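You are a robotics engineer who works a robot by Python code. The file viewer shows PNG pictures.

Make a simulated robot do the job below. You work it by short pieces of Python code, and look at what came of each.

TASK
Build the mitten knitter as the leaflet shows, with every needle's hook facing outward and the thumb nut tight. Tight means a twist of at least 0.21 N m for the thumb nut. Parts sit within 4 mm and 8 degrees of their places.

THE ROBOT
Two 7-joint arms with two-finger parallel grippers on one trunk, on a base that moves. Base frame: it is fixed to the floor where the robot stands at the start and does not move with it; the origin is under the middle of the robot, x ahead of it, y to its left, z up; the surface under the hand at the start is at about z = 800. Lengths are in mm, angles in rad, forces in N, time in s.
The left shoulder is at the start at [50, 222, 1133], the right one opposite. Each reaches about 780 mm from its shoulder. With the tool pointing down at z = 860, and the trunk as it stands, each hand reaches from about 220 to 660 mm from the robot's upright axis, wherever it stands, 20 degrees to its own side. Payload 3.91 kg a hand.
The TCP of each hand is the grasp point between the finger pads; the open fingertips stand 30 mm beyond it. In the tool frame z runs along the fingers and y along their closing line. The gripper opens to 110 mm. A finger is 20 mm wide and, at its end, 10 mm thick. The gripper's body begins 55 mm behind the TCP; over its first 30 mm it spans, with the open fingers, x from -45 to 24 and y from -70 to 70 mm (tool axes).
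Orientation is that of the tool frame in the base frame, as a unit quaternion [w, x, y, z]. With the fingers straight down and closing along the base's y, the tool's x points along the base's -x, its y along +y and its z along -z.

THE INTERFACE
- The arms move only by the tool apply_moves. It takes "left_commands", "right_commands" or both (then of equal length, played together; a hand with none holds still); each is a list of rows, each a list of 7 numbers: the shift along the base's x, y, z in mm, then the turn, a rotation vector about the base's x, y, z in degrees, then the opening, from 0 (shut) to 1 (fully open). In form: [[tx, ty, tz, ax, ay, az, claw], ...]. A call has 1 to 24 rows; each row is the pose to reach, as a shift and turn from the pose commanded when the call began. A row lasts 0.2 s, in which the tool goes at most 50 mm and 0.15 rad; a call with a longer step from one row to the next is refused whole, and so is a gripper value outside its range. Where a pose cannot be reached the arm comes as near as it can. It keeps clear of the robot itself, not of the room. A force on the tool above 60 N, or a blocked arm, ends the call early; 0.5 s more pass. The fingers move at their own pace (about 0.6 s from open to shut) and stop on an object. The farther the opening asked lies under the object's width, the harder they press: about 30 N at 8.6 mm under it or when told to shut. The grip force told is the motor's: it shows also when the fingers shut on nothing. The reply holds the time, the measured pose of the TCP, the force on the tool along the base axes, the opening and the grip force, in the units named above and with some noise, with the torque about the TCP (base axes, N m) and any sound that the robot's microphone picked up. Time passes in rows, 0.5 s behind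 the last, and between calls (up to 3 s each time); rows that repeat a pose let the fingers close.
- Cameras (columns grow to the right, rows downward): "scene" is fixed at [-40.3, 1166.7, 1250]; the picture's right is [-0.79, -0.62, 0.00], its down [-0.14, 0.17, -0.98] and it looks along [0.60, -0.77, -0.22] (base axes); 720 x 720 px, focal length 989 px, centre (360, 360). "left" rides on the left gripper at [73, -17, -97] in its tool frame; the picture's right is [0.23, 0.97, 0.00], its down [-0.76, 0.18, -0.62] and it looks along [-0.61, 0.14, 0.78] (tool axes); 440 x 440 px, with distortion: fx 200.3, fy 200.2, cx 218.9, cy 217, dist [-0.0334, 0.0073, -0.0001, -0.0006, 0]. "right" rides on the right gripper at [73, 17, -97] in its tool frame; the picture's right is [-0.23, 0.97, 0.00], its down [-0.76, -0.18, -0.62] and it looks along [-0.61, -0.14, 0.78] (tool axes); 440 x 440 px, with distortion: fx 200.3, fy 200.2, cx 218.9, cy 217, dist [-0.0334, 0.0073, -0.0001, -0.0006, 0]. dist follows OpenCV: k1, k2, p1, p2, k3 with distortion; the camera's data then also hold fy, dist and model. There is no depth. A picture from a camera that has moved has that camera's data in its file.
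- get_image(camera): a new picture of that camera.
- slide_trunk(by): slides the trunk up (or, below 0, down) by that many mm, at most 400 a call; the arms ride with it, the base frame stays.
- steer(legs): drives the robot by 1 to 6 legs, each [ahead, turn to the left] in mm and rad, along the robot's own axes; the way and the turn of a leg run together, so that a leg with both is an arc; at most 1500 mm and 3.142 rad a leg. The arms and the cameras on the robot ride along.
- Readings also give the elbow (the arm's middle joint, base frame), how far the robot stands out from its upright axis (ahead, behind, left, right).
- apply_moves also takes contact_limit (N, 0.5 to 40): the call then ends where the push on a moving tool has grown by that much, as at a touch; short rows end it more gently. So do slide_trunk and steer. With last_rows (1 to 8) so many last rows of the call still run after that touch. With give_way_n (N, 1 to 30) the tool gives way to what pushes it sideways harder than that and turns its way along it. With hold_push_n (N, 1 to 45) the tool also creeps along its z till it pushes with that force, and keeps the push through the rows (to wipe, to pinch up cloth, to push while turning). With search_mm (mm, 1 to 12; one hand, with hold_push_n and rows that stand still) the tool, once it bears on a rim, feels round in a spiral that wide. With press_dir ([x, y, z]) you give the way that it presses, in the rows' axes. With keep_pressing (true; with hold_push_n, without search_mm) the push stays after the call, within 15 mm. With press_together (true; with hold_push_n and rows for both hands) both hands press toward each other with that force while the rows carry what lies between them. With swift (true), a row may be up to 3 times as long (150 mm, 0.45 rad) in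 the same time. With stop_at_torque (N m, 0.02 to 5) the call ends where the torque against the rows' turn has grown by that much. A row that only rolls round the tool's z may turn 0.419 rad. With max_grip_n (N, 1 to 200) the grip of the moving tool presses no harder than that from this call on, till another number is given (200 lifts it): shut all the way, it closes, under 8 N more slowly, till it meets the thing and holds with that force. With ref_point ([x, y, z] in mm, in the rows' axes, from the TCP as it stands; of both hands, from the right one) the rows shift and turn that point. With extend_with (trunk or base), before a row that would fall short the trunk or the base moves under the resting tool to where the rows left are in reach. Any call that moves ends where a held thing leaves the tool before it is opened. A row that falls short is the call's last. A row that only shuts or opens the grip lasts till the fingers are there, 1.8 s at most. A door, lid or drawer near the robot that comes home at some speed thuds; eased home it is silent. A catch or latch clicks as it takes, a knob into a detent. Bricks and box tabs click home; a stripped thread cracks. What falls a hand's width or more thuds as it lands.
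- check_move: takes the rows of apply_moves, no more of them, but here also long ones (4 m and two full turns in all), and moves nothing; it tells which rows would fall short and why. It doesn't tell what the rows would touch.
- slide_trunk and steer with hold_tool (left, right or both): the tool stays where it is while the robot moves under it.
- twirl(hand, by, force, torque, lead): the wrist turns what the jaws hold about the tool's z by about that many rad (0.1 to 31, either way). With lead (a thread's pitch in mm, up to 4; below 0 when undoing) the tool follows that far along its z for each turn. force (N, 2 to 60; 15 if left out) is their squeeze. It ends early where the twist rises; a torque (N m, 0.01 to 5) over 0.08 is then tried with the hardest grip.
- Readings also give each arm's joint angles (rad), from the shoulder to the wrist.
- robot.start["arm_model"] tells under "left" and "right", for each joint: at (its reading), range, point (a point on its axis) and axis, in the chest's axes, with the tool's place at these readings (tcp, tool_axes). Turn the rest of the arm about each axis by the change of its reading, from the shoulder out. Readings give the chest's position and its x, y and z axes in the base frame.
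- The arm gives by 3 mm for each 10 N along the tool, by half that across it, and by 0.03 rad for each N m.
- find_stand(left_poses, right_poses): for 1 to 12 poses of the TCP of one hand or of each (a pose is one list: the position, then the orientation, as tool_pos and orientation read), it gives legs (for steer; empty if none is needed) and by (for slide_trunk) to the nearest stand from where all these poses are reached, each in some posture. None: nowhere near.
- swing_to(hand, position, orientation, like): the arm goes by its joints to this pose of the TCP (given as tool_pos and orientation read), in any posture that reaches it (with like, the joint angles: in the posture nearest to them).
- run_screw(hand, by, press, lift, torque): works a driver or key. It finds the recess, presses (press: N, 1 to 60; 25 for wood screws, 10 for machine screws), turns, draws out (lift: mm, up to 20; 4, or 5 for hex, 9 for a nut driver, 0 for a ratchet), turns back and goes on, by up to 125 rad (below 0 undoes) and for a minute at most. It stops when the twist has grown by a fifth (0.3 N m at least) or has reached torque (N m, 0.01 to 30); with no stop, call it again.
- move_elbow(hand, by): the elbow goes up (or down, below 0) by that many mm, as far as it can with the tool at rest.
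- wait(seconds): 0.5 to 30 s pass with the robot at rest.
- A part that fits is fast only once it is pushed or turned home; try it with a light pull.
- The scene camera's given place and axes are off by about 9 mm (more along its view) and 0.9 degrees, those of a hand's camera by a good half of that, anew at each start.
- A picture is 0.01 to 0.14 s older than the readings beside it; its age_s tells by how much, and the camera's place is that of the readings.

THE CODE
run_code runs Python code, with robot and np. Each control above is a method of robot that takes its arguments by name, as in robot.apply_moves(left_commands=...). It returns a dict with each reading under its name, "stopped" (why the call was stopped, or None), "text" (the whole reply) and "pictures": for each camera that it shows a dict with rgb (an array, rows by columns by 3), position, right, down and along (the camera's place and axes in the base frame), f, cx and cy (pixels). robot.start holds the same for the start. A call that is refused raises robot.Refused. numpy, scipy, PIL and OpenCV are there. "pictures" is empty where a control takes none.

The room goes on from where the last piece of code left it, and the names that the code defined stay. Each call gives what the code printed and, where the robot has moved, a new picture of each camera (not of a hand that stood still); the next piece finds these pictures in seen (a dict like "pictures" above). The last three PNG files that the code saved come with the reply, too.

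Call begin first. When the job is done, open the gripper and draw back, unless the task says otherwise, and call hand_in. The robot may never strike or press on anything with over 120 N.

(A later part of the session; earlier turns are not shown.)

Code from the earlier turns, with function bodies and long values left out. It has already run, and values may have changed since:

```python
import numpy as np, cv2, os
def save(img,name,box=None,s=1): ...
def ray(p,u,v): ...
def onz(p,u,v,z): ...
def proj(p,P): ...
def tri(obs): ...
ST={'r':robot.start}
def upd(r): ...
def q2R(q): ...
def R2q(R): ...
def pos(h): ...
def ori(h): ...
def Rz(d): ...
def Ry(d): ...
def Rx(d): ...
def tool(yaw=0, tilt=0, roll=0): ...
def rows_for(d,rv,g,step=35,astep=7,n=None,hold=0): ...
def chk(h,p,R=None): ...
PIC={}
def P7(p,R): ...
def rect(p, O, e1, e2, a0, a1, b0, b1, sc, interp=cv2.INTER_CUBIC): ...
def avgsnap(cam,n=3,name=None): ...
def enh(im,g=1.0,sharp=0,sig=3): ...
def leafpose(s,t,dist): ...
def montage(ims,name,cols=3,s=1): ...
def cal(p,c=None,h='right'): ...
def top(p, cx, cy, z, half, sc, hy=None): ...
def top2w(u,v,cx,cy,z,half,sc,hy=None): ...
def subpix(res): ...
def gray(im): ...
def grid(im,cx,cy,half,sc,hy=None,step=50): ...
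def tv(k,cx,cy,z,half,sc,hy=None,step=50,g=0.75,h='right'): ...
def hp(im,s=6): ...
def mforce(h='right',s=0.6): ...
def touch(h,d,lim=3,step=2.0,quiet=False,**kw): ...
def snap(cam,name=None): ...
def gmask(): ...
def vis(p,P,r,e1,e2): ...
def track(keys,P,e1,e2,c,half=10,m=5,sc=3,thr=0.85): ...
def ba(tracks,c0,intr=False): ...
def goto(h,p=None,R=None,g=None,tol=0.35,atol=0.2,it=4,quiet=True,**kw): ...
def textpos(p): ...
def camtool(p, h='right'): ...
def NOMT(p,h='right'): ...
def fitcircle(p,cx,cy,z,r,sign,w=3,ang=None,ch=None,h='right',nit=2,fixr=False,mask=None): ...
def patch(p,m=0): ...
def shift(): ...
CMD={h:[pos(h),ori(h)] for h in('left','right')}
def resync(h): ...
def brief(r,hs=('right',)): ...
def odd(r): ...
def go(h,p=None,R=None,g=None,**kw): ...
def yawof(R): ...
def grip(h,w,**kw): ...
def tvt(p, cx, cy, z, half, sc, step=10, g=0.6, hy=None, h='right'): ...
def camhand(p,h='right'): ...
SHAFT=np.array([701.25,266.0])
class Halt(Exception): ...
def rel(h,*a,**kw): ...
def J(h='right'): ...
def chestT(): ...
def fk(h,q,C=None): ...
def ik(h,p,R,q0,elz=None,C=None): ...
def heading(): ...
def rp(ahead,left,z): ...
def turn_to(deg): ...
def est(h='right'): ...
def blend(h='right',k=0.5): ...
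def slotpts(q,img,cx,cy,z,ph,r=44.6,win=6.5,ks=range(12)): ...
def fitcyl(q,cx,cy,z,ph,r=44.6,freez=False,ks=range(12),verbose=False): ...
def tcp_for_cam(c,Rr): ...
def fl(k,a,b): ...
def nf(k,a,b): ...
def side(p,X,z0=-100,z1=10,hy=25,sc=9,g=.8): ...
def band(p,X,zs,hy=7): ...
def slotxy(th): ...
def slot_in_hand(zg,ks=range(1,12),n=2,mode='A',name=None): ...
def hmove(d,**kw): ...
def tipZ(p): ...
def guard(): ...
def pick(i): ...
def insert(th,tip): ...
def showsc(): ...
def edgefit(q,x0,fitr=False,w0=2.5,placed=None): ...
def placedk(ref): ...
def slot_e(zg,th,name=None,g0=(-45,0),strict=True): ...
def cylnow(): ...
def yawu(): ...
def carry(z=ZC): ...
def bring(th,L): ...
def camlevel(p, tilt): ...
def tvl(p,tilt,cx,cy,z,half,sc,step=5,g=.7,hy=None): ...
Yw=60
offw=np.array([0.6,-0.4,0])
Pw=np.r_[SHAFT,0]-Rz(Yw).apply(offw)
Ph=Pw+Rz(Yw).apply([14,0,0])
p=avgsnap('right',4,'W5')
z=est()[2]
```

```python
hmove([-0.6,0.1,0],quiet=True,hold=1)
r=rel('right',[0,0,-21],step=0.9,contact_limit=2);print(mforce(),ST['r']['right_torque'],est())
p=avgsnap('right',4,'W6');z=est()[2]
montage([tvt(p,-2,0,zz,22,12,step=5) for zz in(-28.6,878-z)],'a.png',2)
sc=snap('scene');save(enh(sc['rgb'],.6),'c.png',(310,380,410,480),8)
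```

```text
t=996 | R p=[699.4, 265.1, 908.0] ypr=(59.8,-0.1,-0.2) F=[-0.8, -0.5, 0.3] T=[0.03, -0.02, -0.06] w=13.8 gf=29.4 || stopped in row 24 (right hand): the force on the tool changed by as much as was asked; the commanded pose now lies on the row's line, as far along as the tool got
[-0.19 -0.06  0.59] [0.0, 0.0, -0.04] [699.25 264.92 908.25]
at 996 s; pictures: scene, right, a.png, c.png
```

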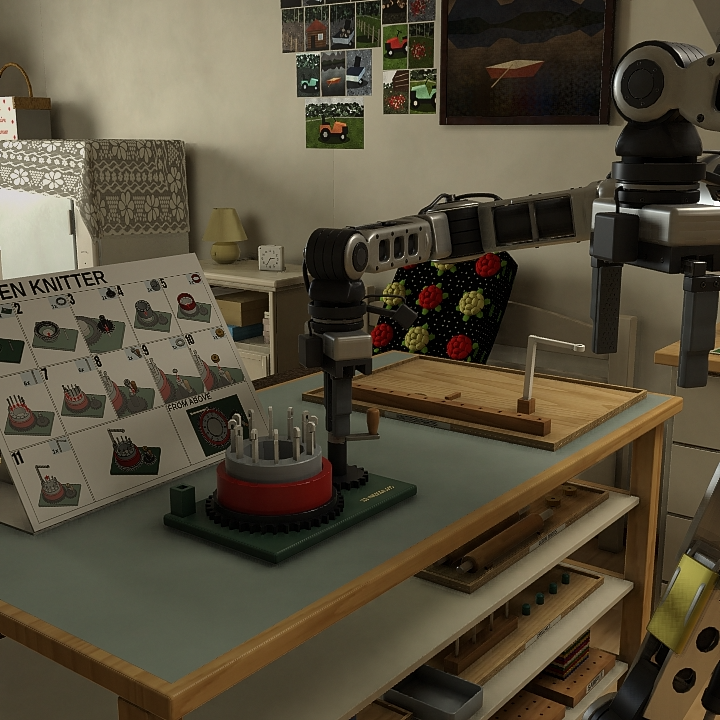

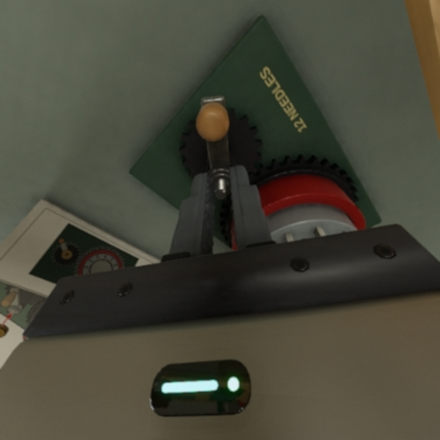

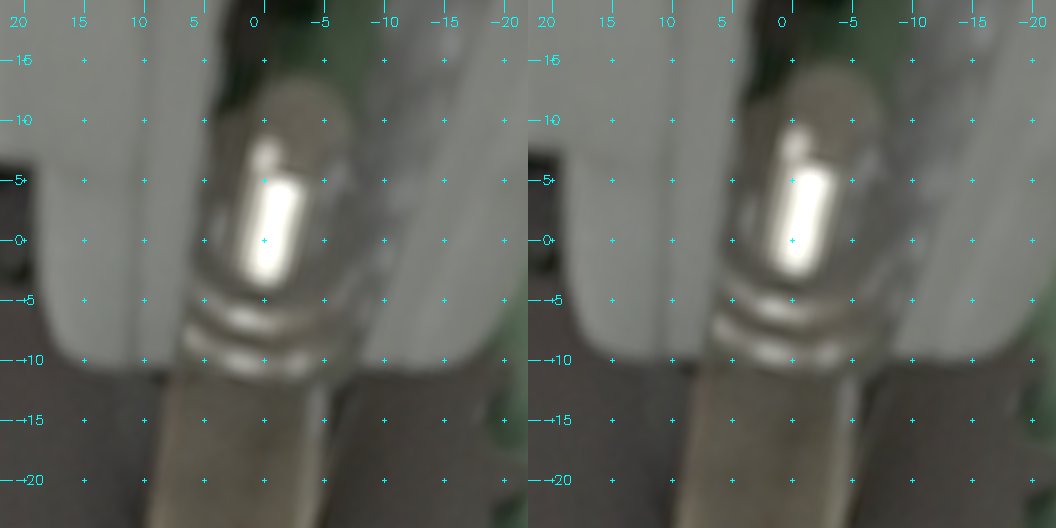

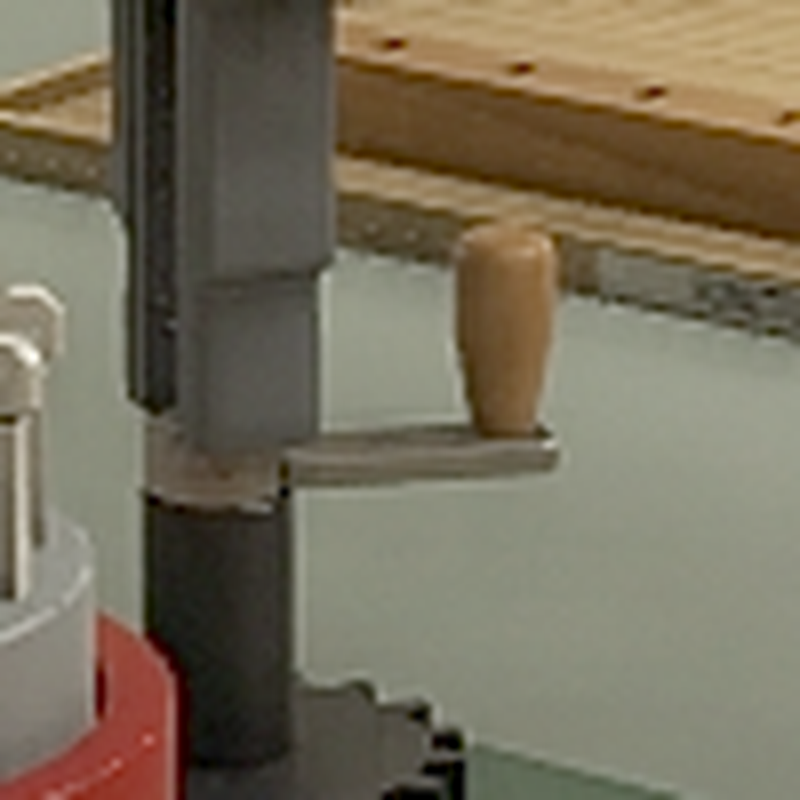

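```python
grip('right',23,quiet=True)
r=rel('right',[0,0,25],step=4,contact_limit=3,quiet=True)
p=avgsnap('right',3,'W7');z=est()[2]
sc=snap('scene');save(enh(sc['rgb'],.6),'c.png',(310,380,410,480),8)
carry(1000);turn_to(35)
go('right',[848,-119,960],tool(92,0),g=42/110,quiet=True,hold=1);blend(k=.7);J()
go('right',[848,-119,868],step=8,quiet=True,hold=2);blend(k=.5)
p=avgsnap('right',3,'U0');z=est()[2]
montage([tvt(p,0,0,zz-z,22,15,step=5) for zz in(816,805.6)],'a.png',2)
for k in('U0','N3','N6','K5','W0','T5','D2'):
    print(k,fitcircle(PIC[k],848,-119,816,4,1,w=2.5))
```

```text
heading 34.9 [217.4, 0.9, 1153.5] R [707.3, 135.7, 998.2]
q [1.293, 1.241, -1.206, 1.466, 1.475, -1.658, -0.796] elbow [633.7, -312.4, 1128.6] chest [217.4, 0.9, 1153.5]
U0 [ 845.76 -117.66    4.28    0.07  120.  ]
N3 [ 845.   -120.6     3.37    0.17  120.  ]
N6 [ 845.39 -120.02    3.5     0.23  120.  ]
K5 [ 847.93 -121.63    4.23    0.06  120.  ]
W0 [ 848.27 -121.38    4.28    0.05  120.  ]
T5 [ 846.93 -118.61    4.13    0.1   120.  ]
D2 [ 844.38 -118.26    4.08    0.15  120.  ]
at 1008 s; pictures: scene, right, left, c.png, a.png
```

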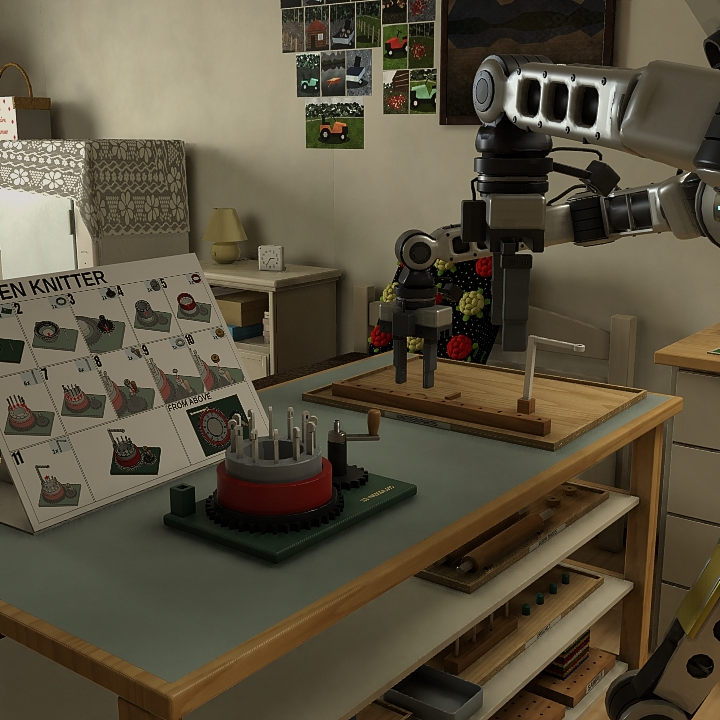

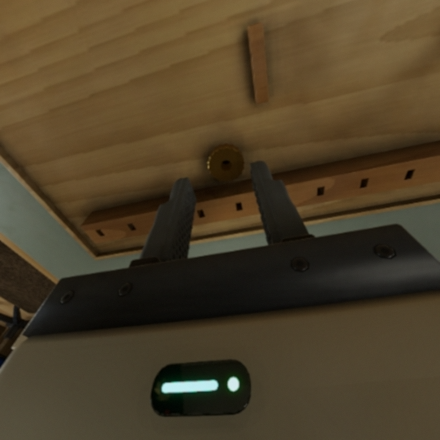

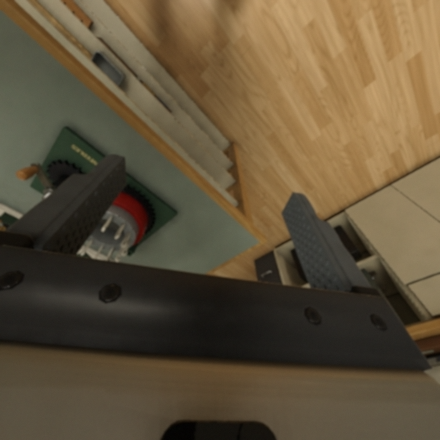

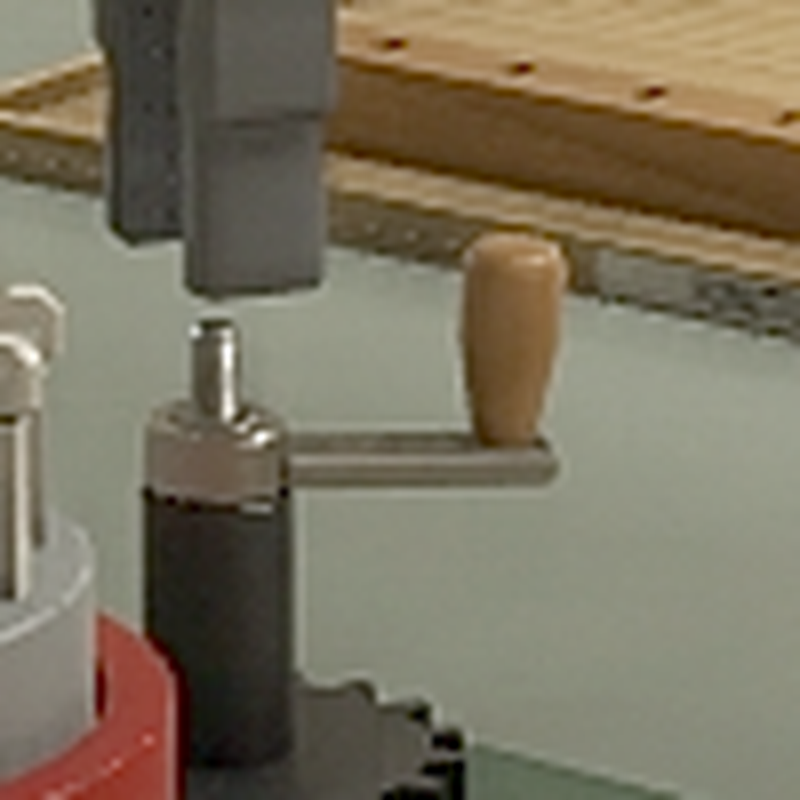

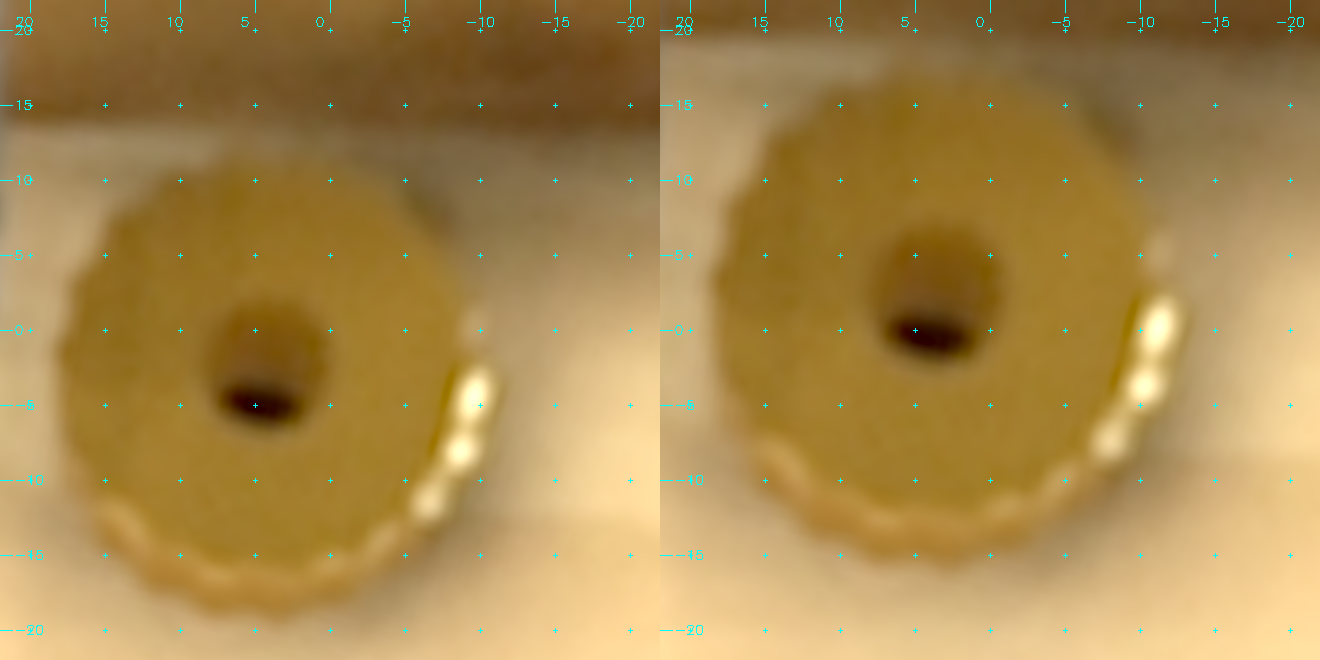

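```python
hmove([-3.0,4.3,-12],step=5,quiet=True)
r=rel('right',[0,0,-24],step=1.2,contact_limit=2);print(mforce(),est())
rel('right',[0,0,1.5],quiet=True,hold=2)
p=avgsnap('right',3,'U1');z=est()[2];print(z)
montage([tvt(p,0,0,zz-z,22,15,step=5) for zz in(818,805.6)],'a.png',2)
save(enh(PIC['N2']['rgb'][30:90,165:225][::-1,::-1],.7),'b.png',None,10)
```

```text
t=1013 | R p=[844.2, -119.7, 835.1] ypr=(91.9,0.2,-0.2) F=[-0.3, 0.0, -0.8] T=[-0.05, 0.03, -0.03] w=41.9 gf=0.6 || stopped in row 18 (right hand): the force on the tool changed by as much as was asked; the commanded pose now lies on the row's line, as far along as the tool got
[ 0.12  0.08 -0.01] [ 844.62 -119.84  835.32]
837.8823343471643
at 1015 s; pictures: scene, right, a.png, b.png
```

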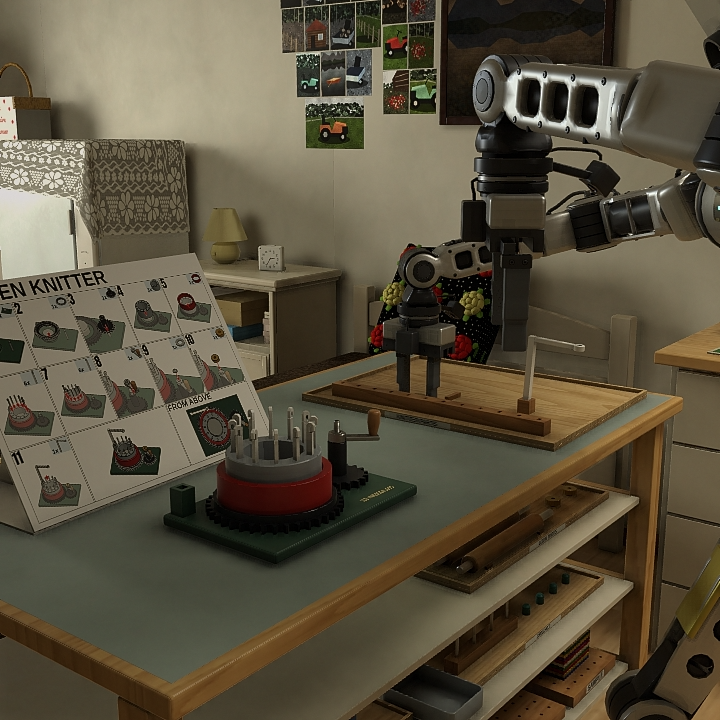

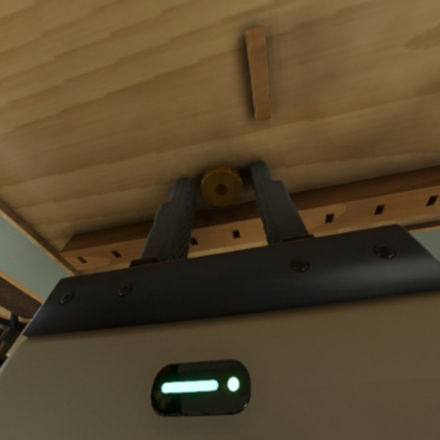

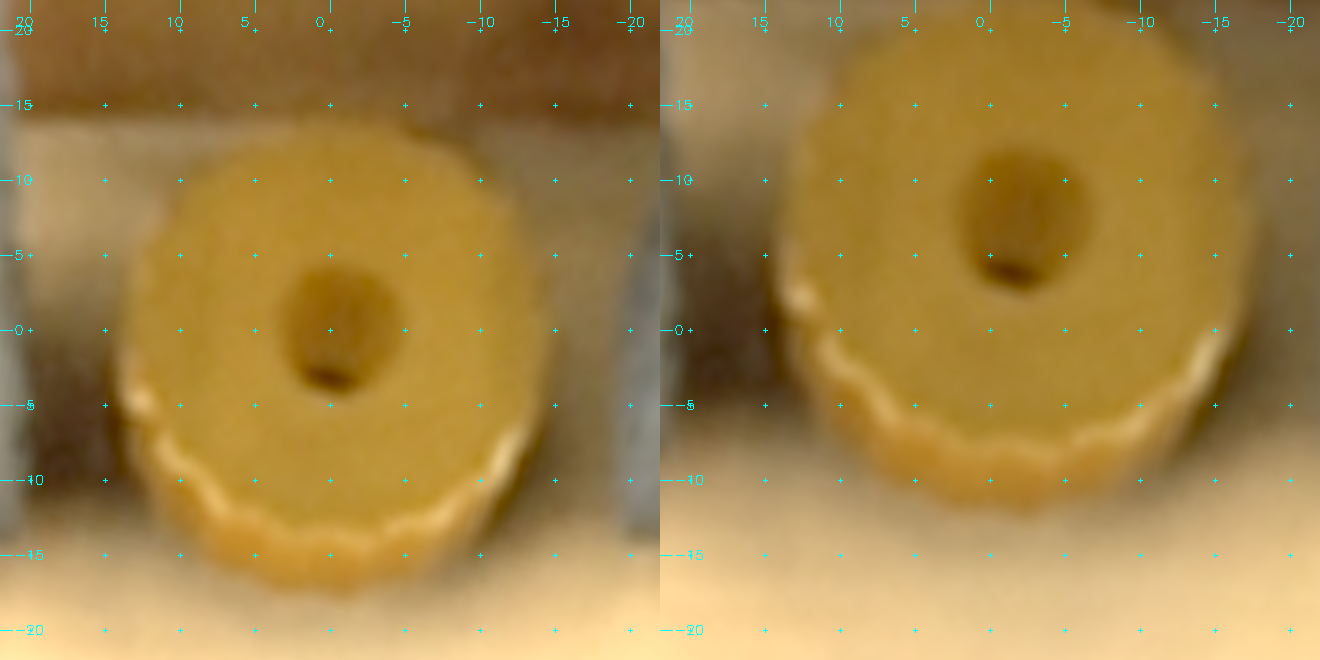

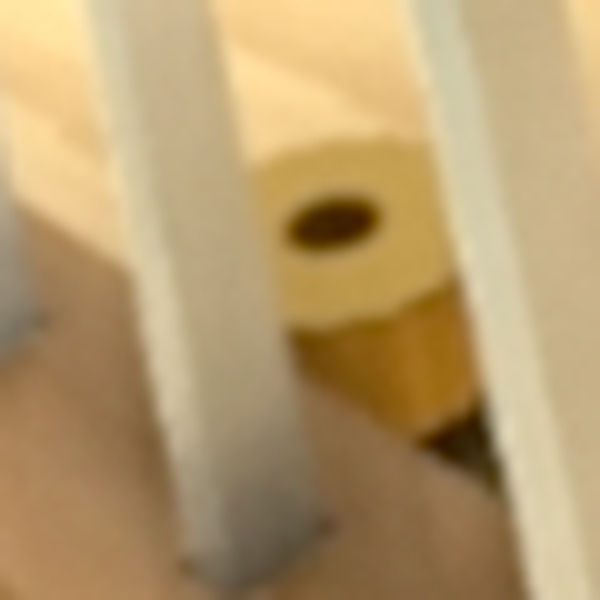

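```python
grip('right',0);zn=est()[2]
r=rel('right',[0,0,25],step=4,hold=2)
p=avgsnap('right',3,'U2')
go('right',[845,-110,1000],step=20,quiet=True)
go('right',rp(480,-170,1000),tool(60,0),quiet=True,astep=7)
turn_to(56)
Yw=100
go('right',[SHAFT[0],SHAFT[1],975],tool(Yw,0),quiet=True,hold=1);print(blend(k=.7))
Ph=np.r_[SHAFT,0]+Rz(Yw).apply([18,0,0])
go('right',[Ph[0],Ph[1],931],step=6,quiet=True,hold=2);print(blend(k=.5));J()
p=avgsnap('right',4,'U3');z=est()[2];print(z,zn)
montage([tvt(p,-10,0,zz,28,9,step=5) for zz in(818-zn,893-z,878-z)],'a.png',3)
save(tv(p,690,255,873,45,8,step=10,g=.6),'b.png')
```

```text
t=1016 | R p=[844.6, -120.1, 838.0] ypr=(91.9,0.2,-0.2) F=[-0.01, -0.04, -0.1] T=[0.03, 0.01, -0.03] w=26.0 gf=29.6
t=1017 | R p=[843.6, -120.8, 861.3] ypr=(91.9,0.2,-0.2) F=[0.43, 0.21, -0.27] T=[0.0, -0.03, 0.0] w=26.0 gf=30.0
heading 56.0 [218.7, 0.1, 1162.0] R [626.2, 305.2, 999.0]
[ 0.35 -1.62 -1.24]
[-0.85  0.56  0.9 ]
q [1.26, 0.745, -1.232, 1.494, 1.339, -1.676, -0.068] elbow [713.0, -4.4, 1098.6] chest [218.4, 0.3, 1162.0]
931.9006962756546 837.985527865535
at 1027 s; pictures: scene, right, left, a.png, b.png
```

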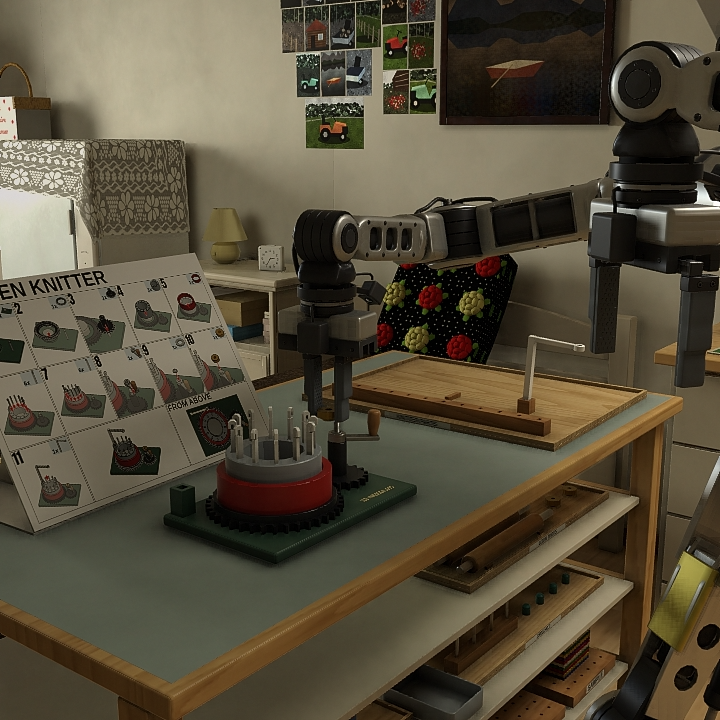

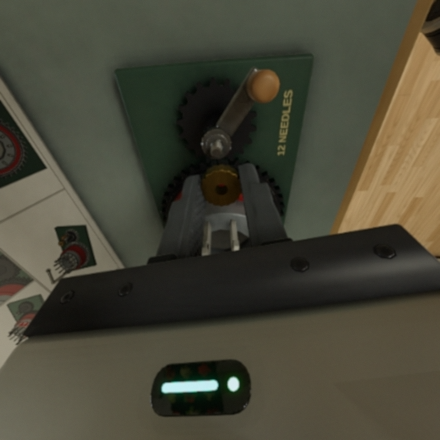

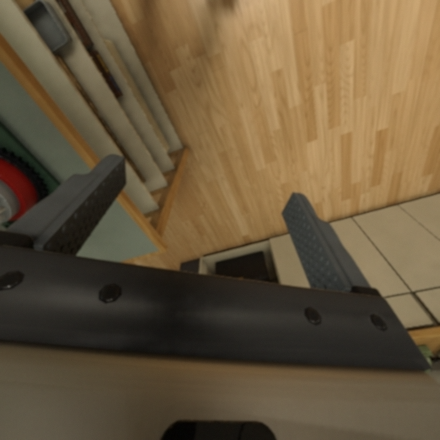

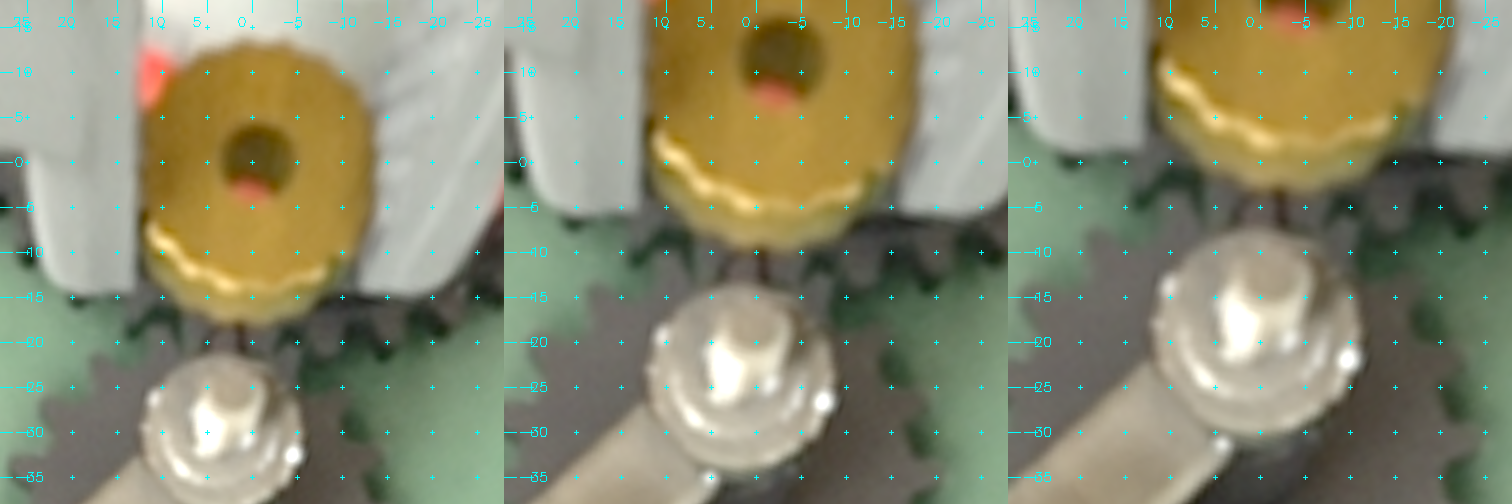

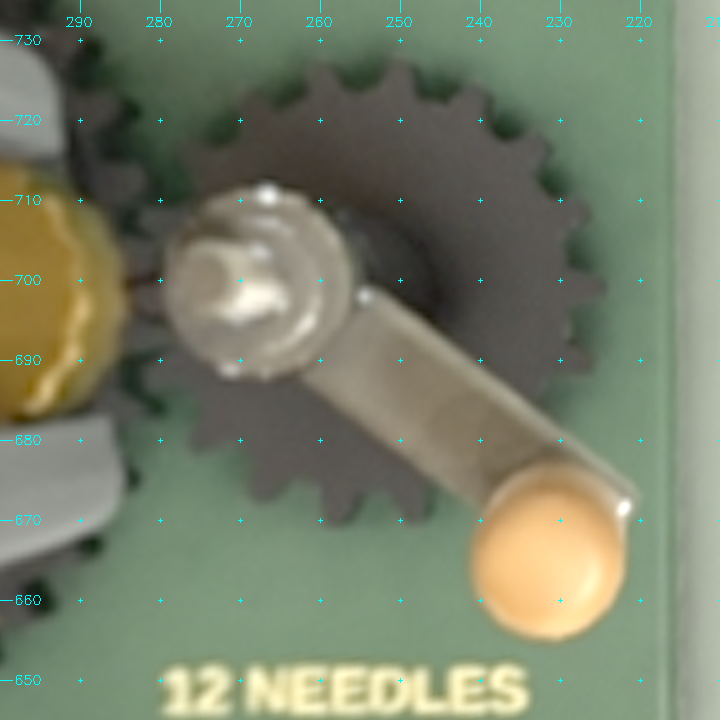

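```python
import inspect
print(CMD)
print(pos('right'), ori('right'))
```

```text
{'left': [array([ 256.7,  417.5, 1085.5]), Rotation.from_matrix(array([[-0.56, -0.83,  0.  ],
                            [-0.83,  0.56, -0.  ],
                            [ 0.  , -0.  , -1.  ]]))], 'right': [array([697.7 , 284.01, 931.45]), Rotation.from_matrix(array([[ 0.17, -0.98, -0.  ],
                            [-0.98, -0.17,  0.  ],
                            [-0.  , -0.  , -1.  ]]))]}
[697.5 283.8 931.9] Rotation.from_matrix(array([[ 0.17, -0.98, -0.01],
                            [-0.98, -0.17, -0.  ],
                            [-0.  ,  0.01, -1.  ]]))
at 1027 s; pictures: none, as the robot has not moved
```

```python
p=avgsnap('right',3,'nut_a')
save(p['rgb'],'a.png',None,2)
zt=893-pos('right')[2]
save(tvt(p,-10,0,zt,40,10,step=10),'b.png')
save(tvt(p,-10,0,-20,40,10,step=10),'c.png')
print(zt)
```

```text
-38.89999999999998
at 1027 s; pictures: a.png, b.png, c.png
```

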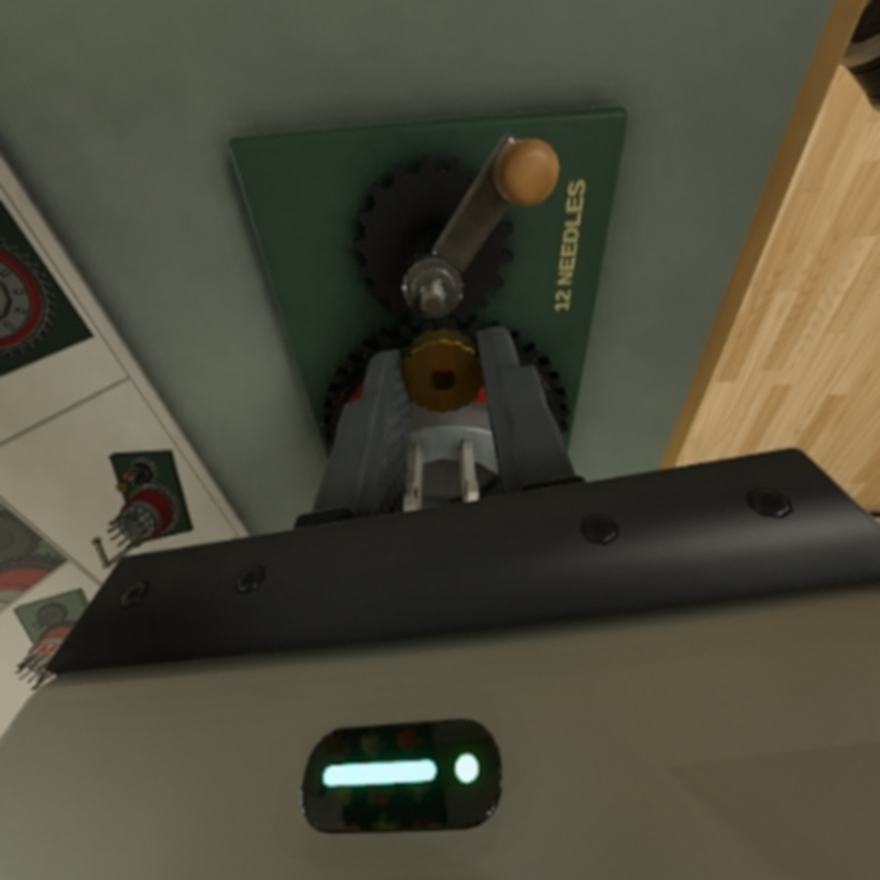

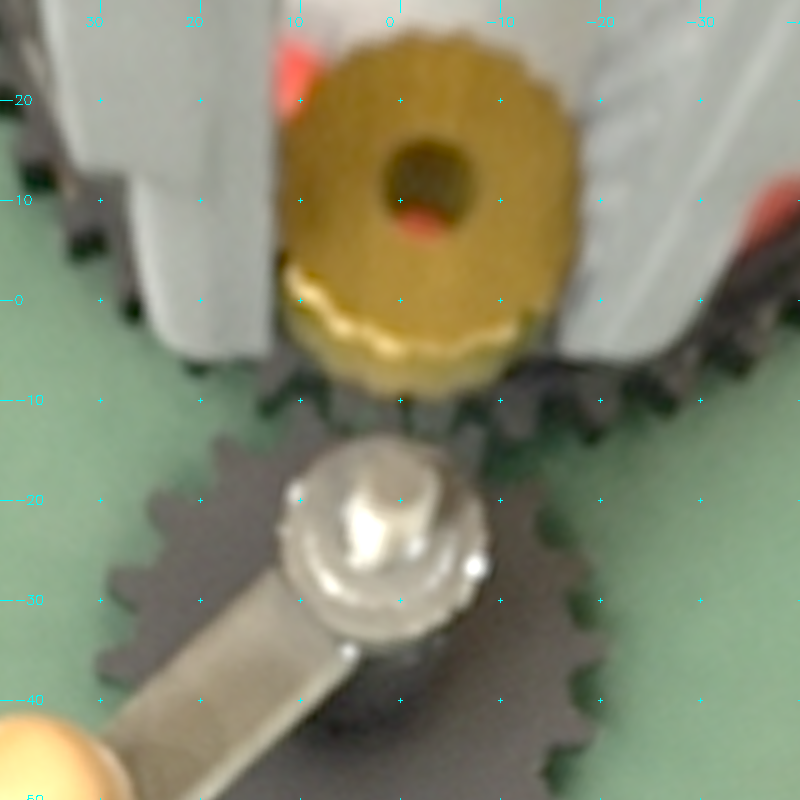

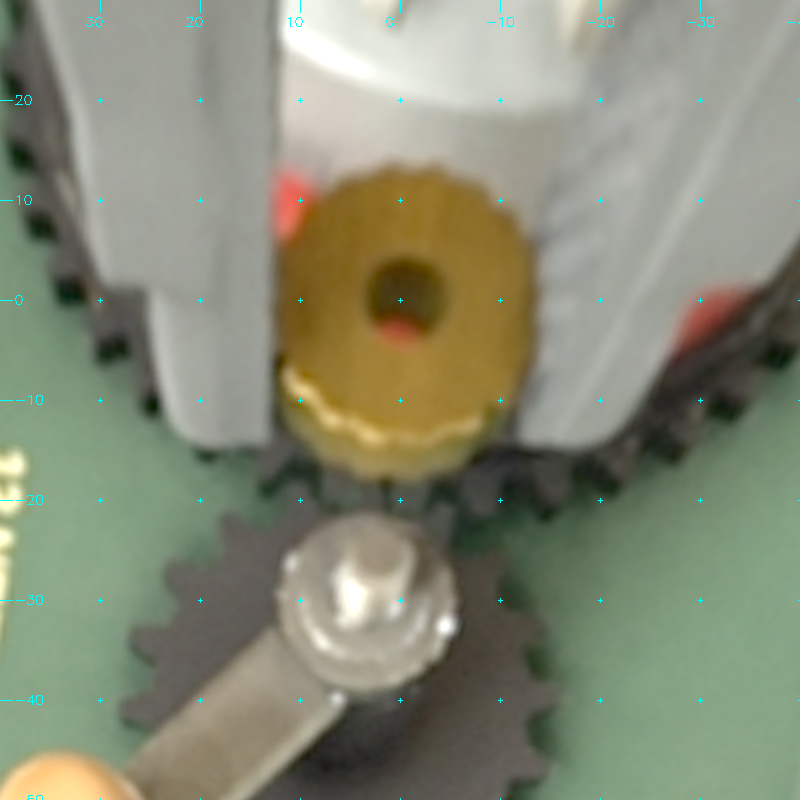

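```python
print(J())
print([ (j['range']) for j in robot.start['arm_model']['right']['joints']] if 'joints' in robot.start['arm_model']['right'] else robot.start['arm_model']['right'].keys())
r=hmove([-18.5,0.7,0],step=6,hold=2)
p=avgsnap('right',3,'nut_b')
z=pos('right')[2]
save(tvt(p,-10,0,878-z,40,10,step=10),'b.png')
save(tvt(p,-10,0,-20,40,10,step=10),'c.png')
print(est())
```

```text
q [1.26, 0.745, -1.232, 1.494, 1.339, -1.676, -0.068] elbow [713.0, -4.4, 1098.6] chest [218.4, 0.3, 1162.0]
None
dict_keys(['at', 'range', 'point', 'axis', 'slides', 'tcp', 'tool_axes'])
t=1028 | R p=[700.9, 266.1, 932.3] ypr=(100.0,0.0,0.2) F=[-0.17, 0.17, -0.55] T=[-0.01, 0.01, -0.03] w=26.0 gf=29.7
[700.69 266.07 932.3 ]
at 1028 s; pictures: scene, right, b.png, c.png
```

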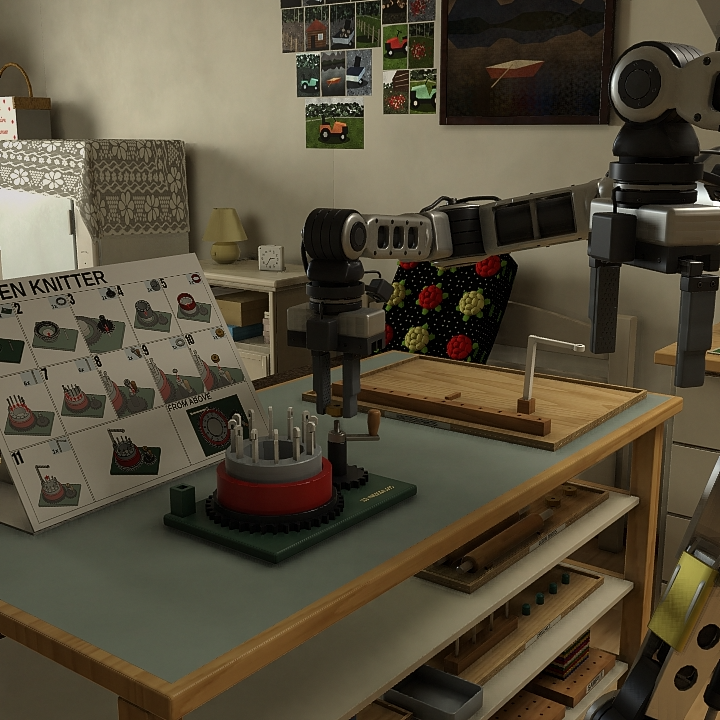

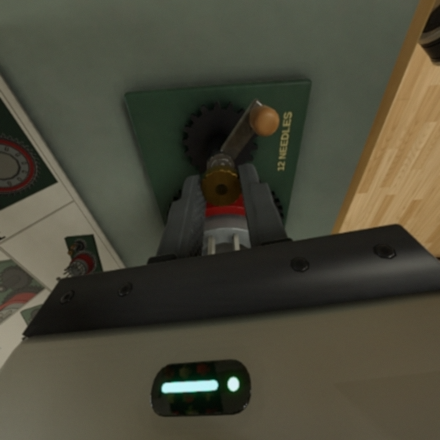

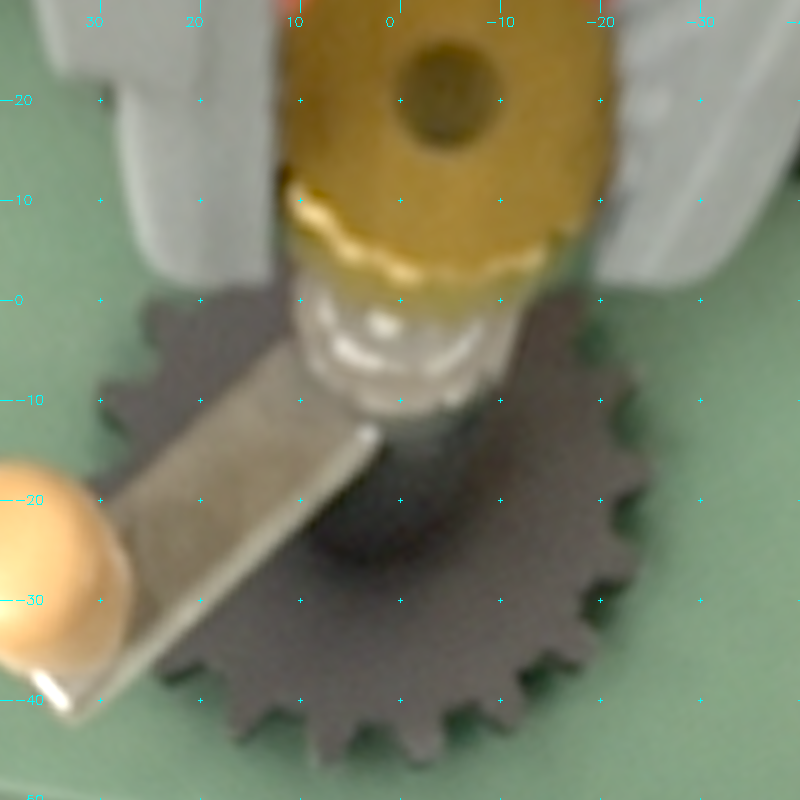

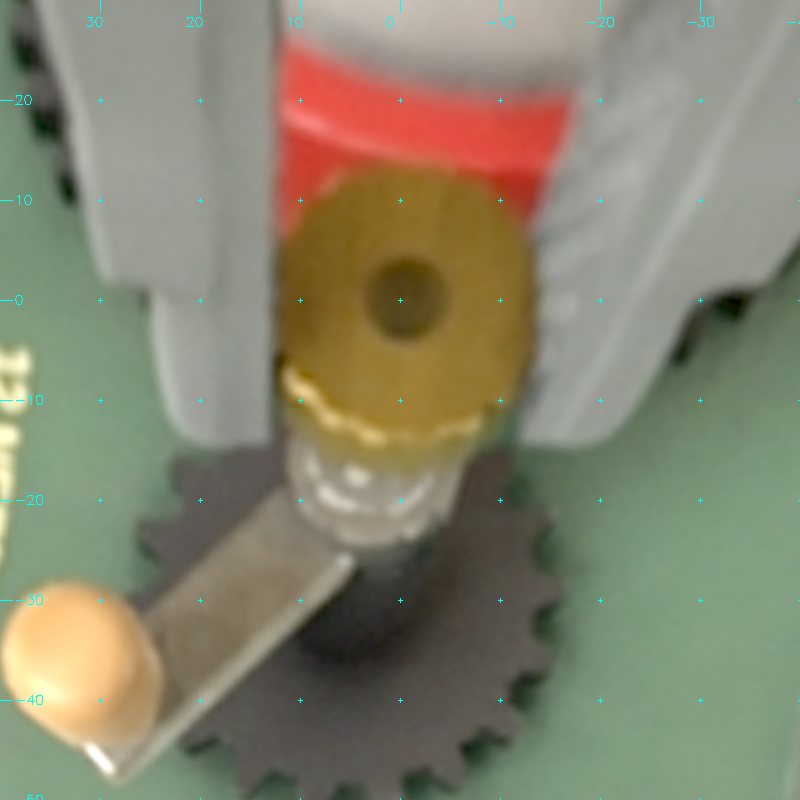

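```python
print(robot.start['arm_model']['right']['range'])
f0=mforce();print(f0)
r=rel('right',[0,0,-12],step=1.0,contact_limit=3)
print(mforce(), est(), CMD['right'][0])
p=avgsnap('right',3,'nut_c')
z=pos('right')[2]
save(tvt(p,-10,0,-20,40,10,step=10),'c.png')
s=snap('scene');save(s['rgb'],'a.png',(280,370,400,490),7)
```

```text
[[-1.15192, 2.96706], [-0.40143, 2.56563], [-2.56563, 2.56563], [0.03491, 2.51327], [-2.86234, 2.86234], [-2.00713, 2.00713], [-3.00197, 3.00197]]
[ 0.05 -0.11 -0.47]
t=1031 | R p=[699.6, 266.4, 919.3] ypr=(100.0,0.0,0.2) F=[1.1, 0.8, 0.0] T=[0.02, 0.0, 0.01] w=25.1 gf=30.1
[ 0.2   0.5  -0.13] [700.45 266.52 919.11] [700.22 265.67 919.45]
at 1032 s; pictures: scene, right, c.png, a.png
```

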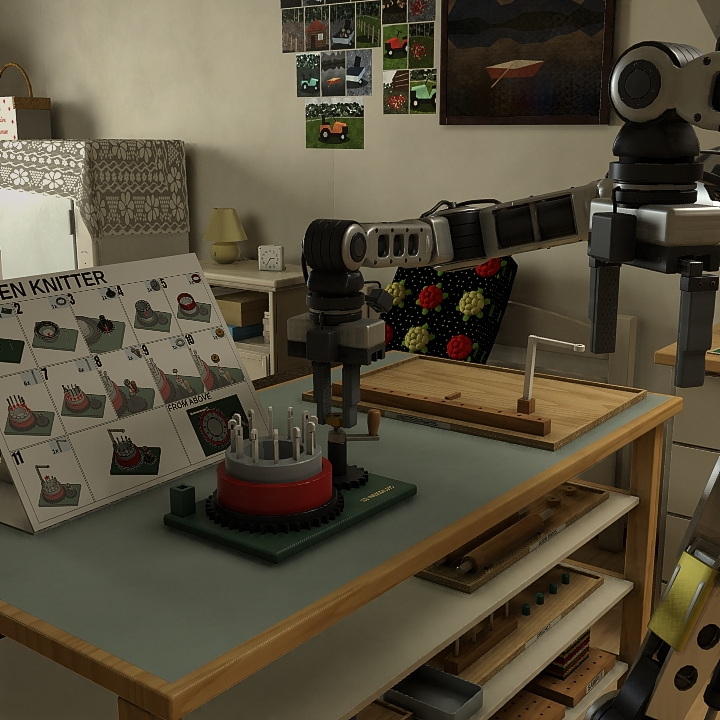

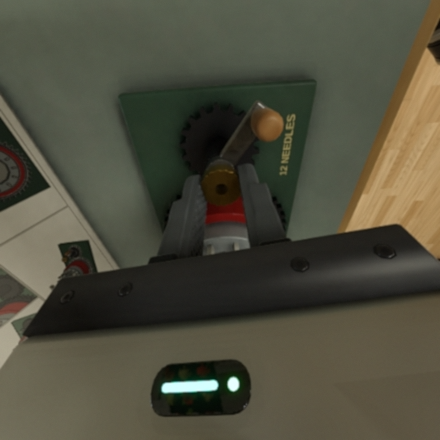

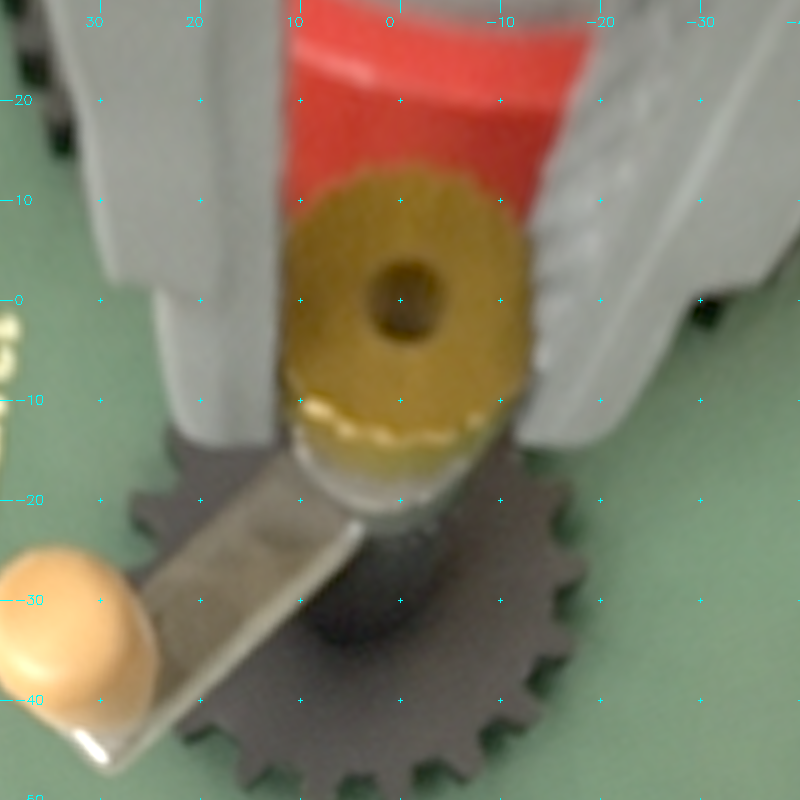

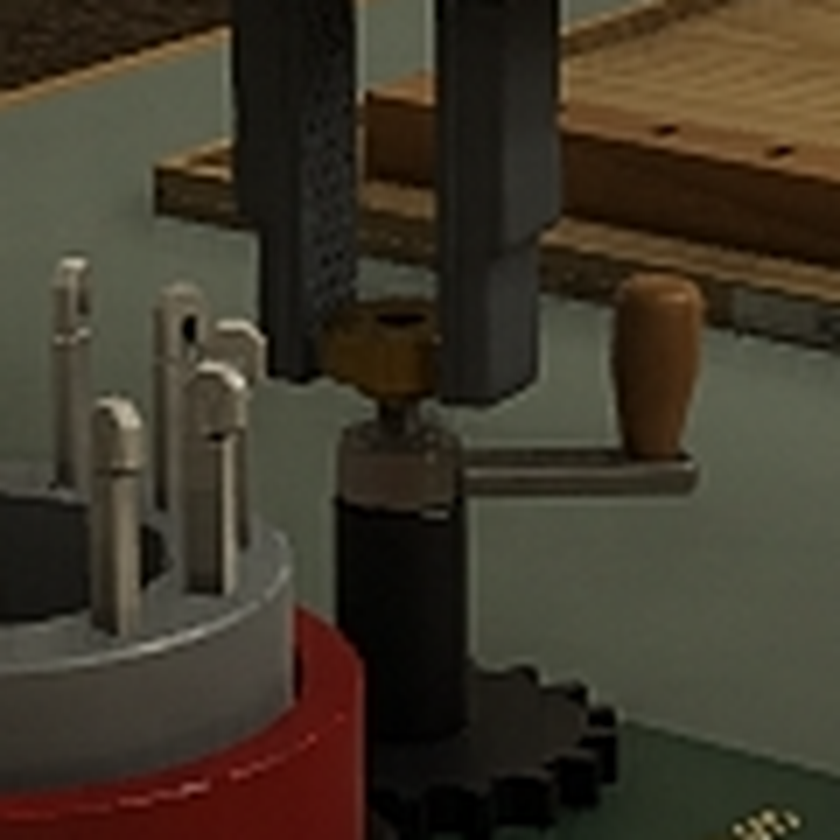

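```python
r=rel('right',[0,0,-5],step=0.7,contact_limit=3)
print(mforce(), est(), CMD['right'][0])
p=avgsnap('right',3,'nut_d')
save(tvt(p,-10,0,-20,40,10,step=10),'c.png')
s=snap('scene');save(s['rgb'],'a.png',(280,370,400,490),7)
```

```text
t=1034 | R p=[701.2, 266.6, 915.9] ypr=(99.9,0.1,0.1) F=[2.8, 1.0, -0.6] T=[0.06, -0.07, -0.02] w=25.1 gf=30.3 || stopped in row 7 (right hand): the force on the tool changed by as much as was asked; the commanded pose now lies on the row's line, as far along as the tool got
[ 2.92  1.74 -0.08] [700.66 266.81 915.67] [700.22 265.67 915.9 ]
at 1034 s; pictures: scene, right, c.png, a.png
```

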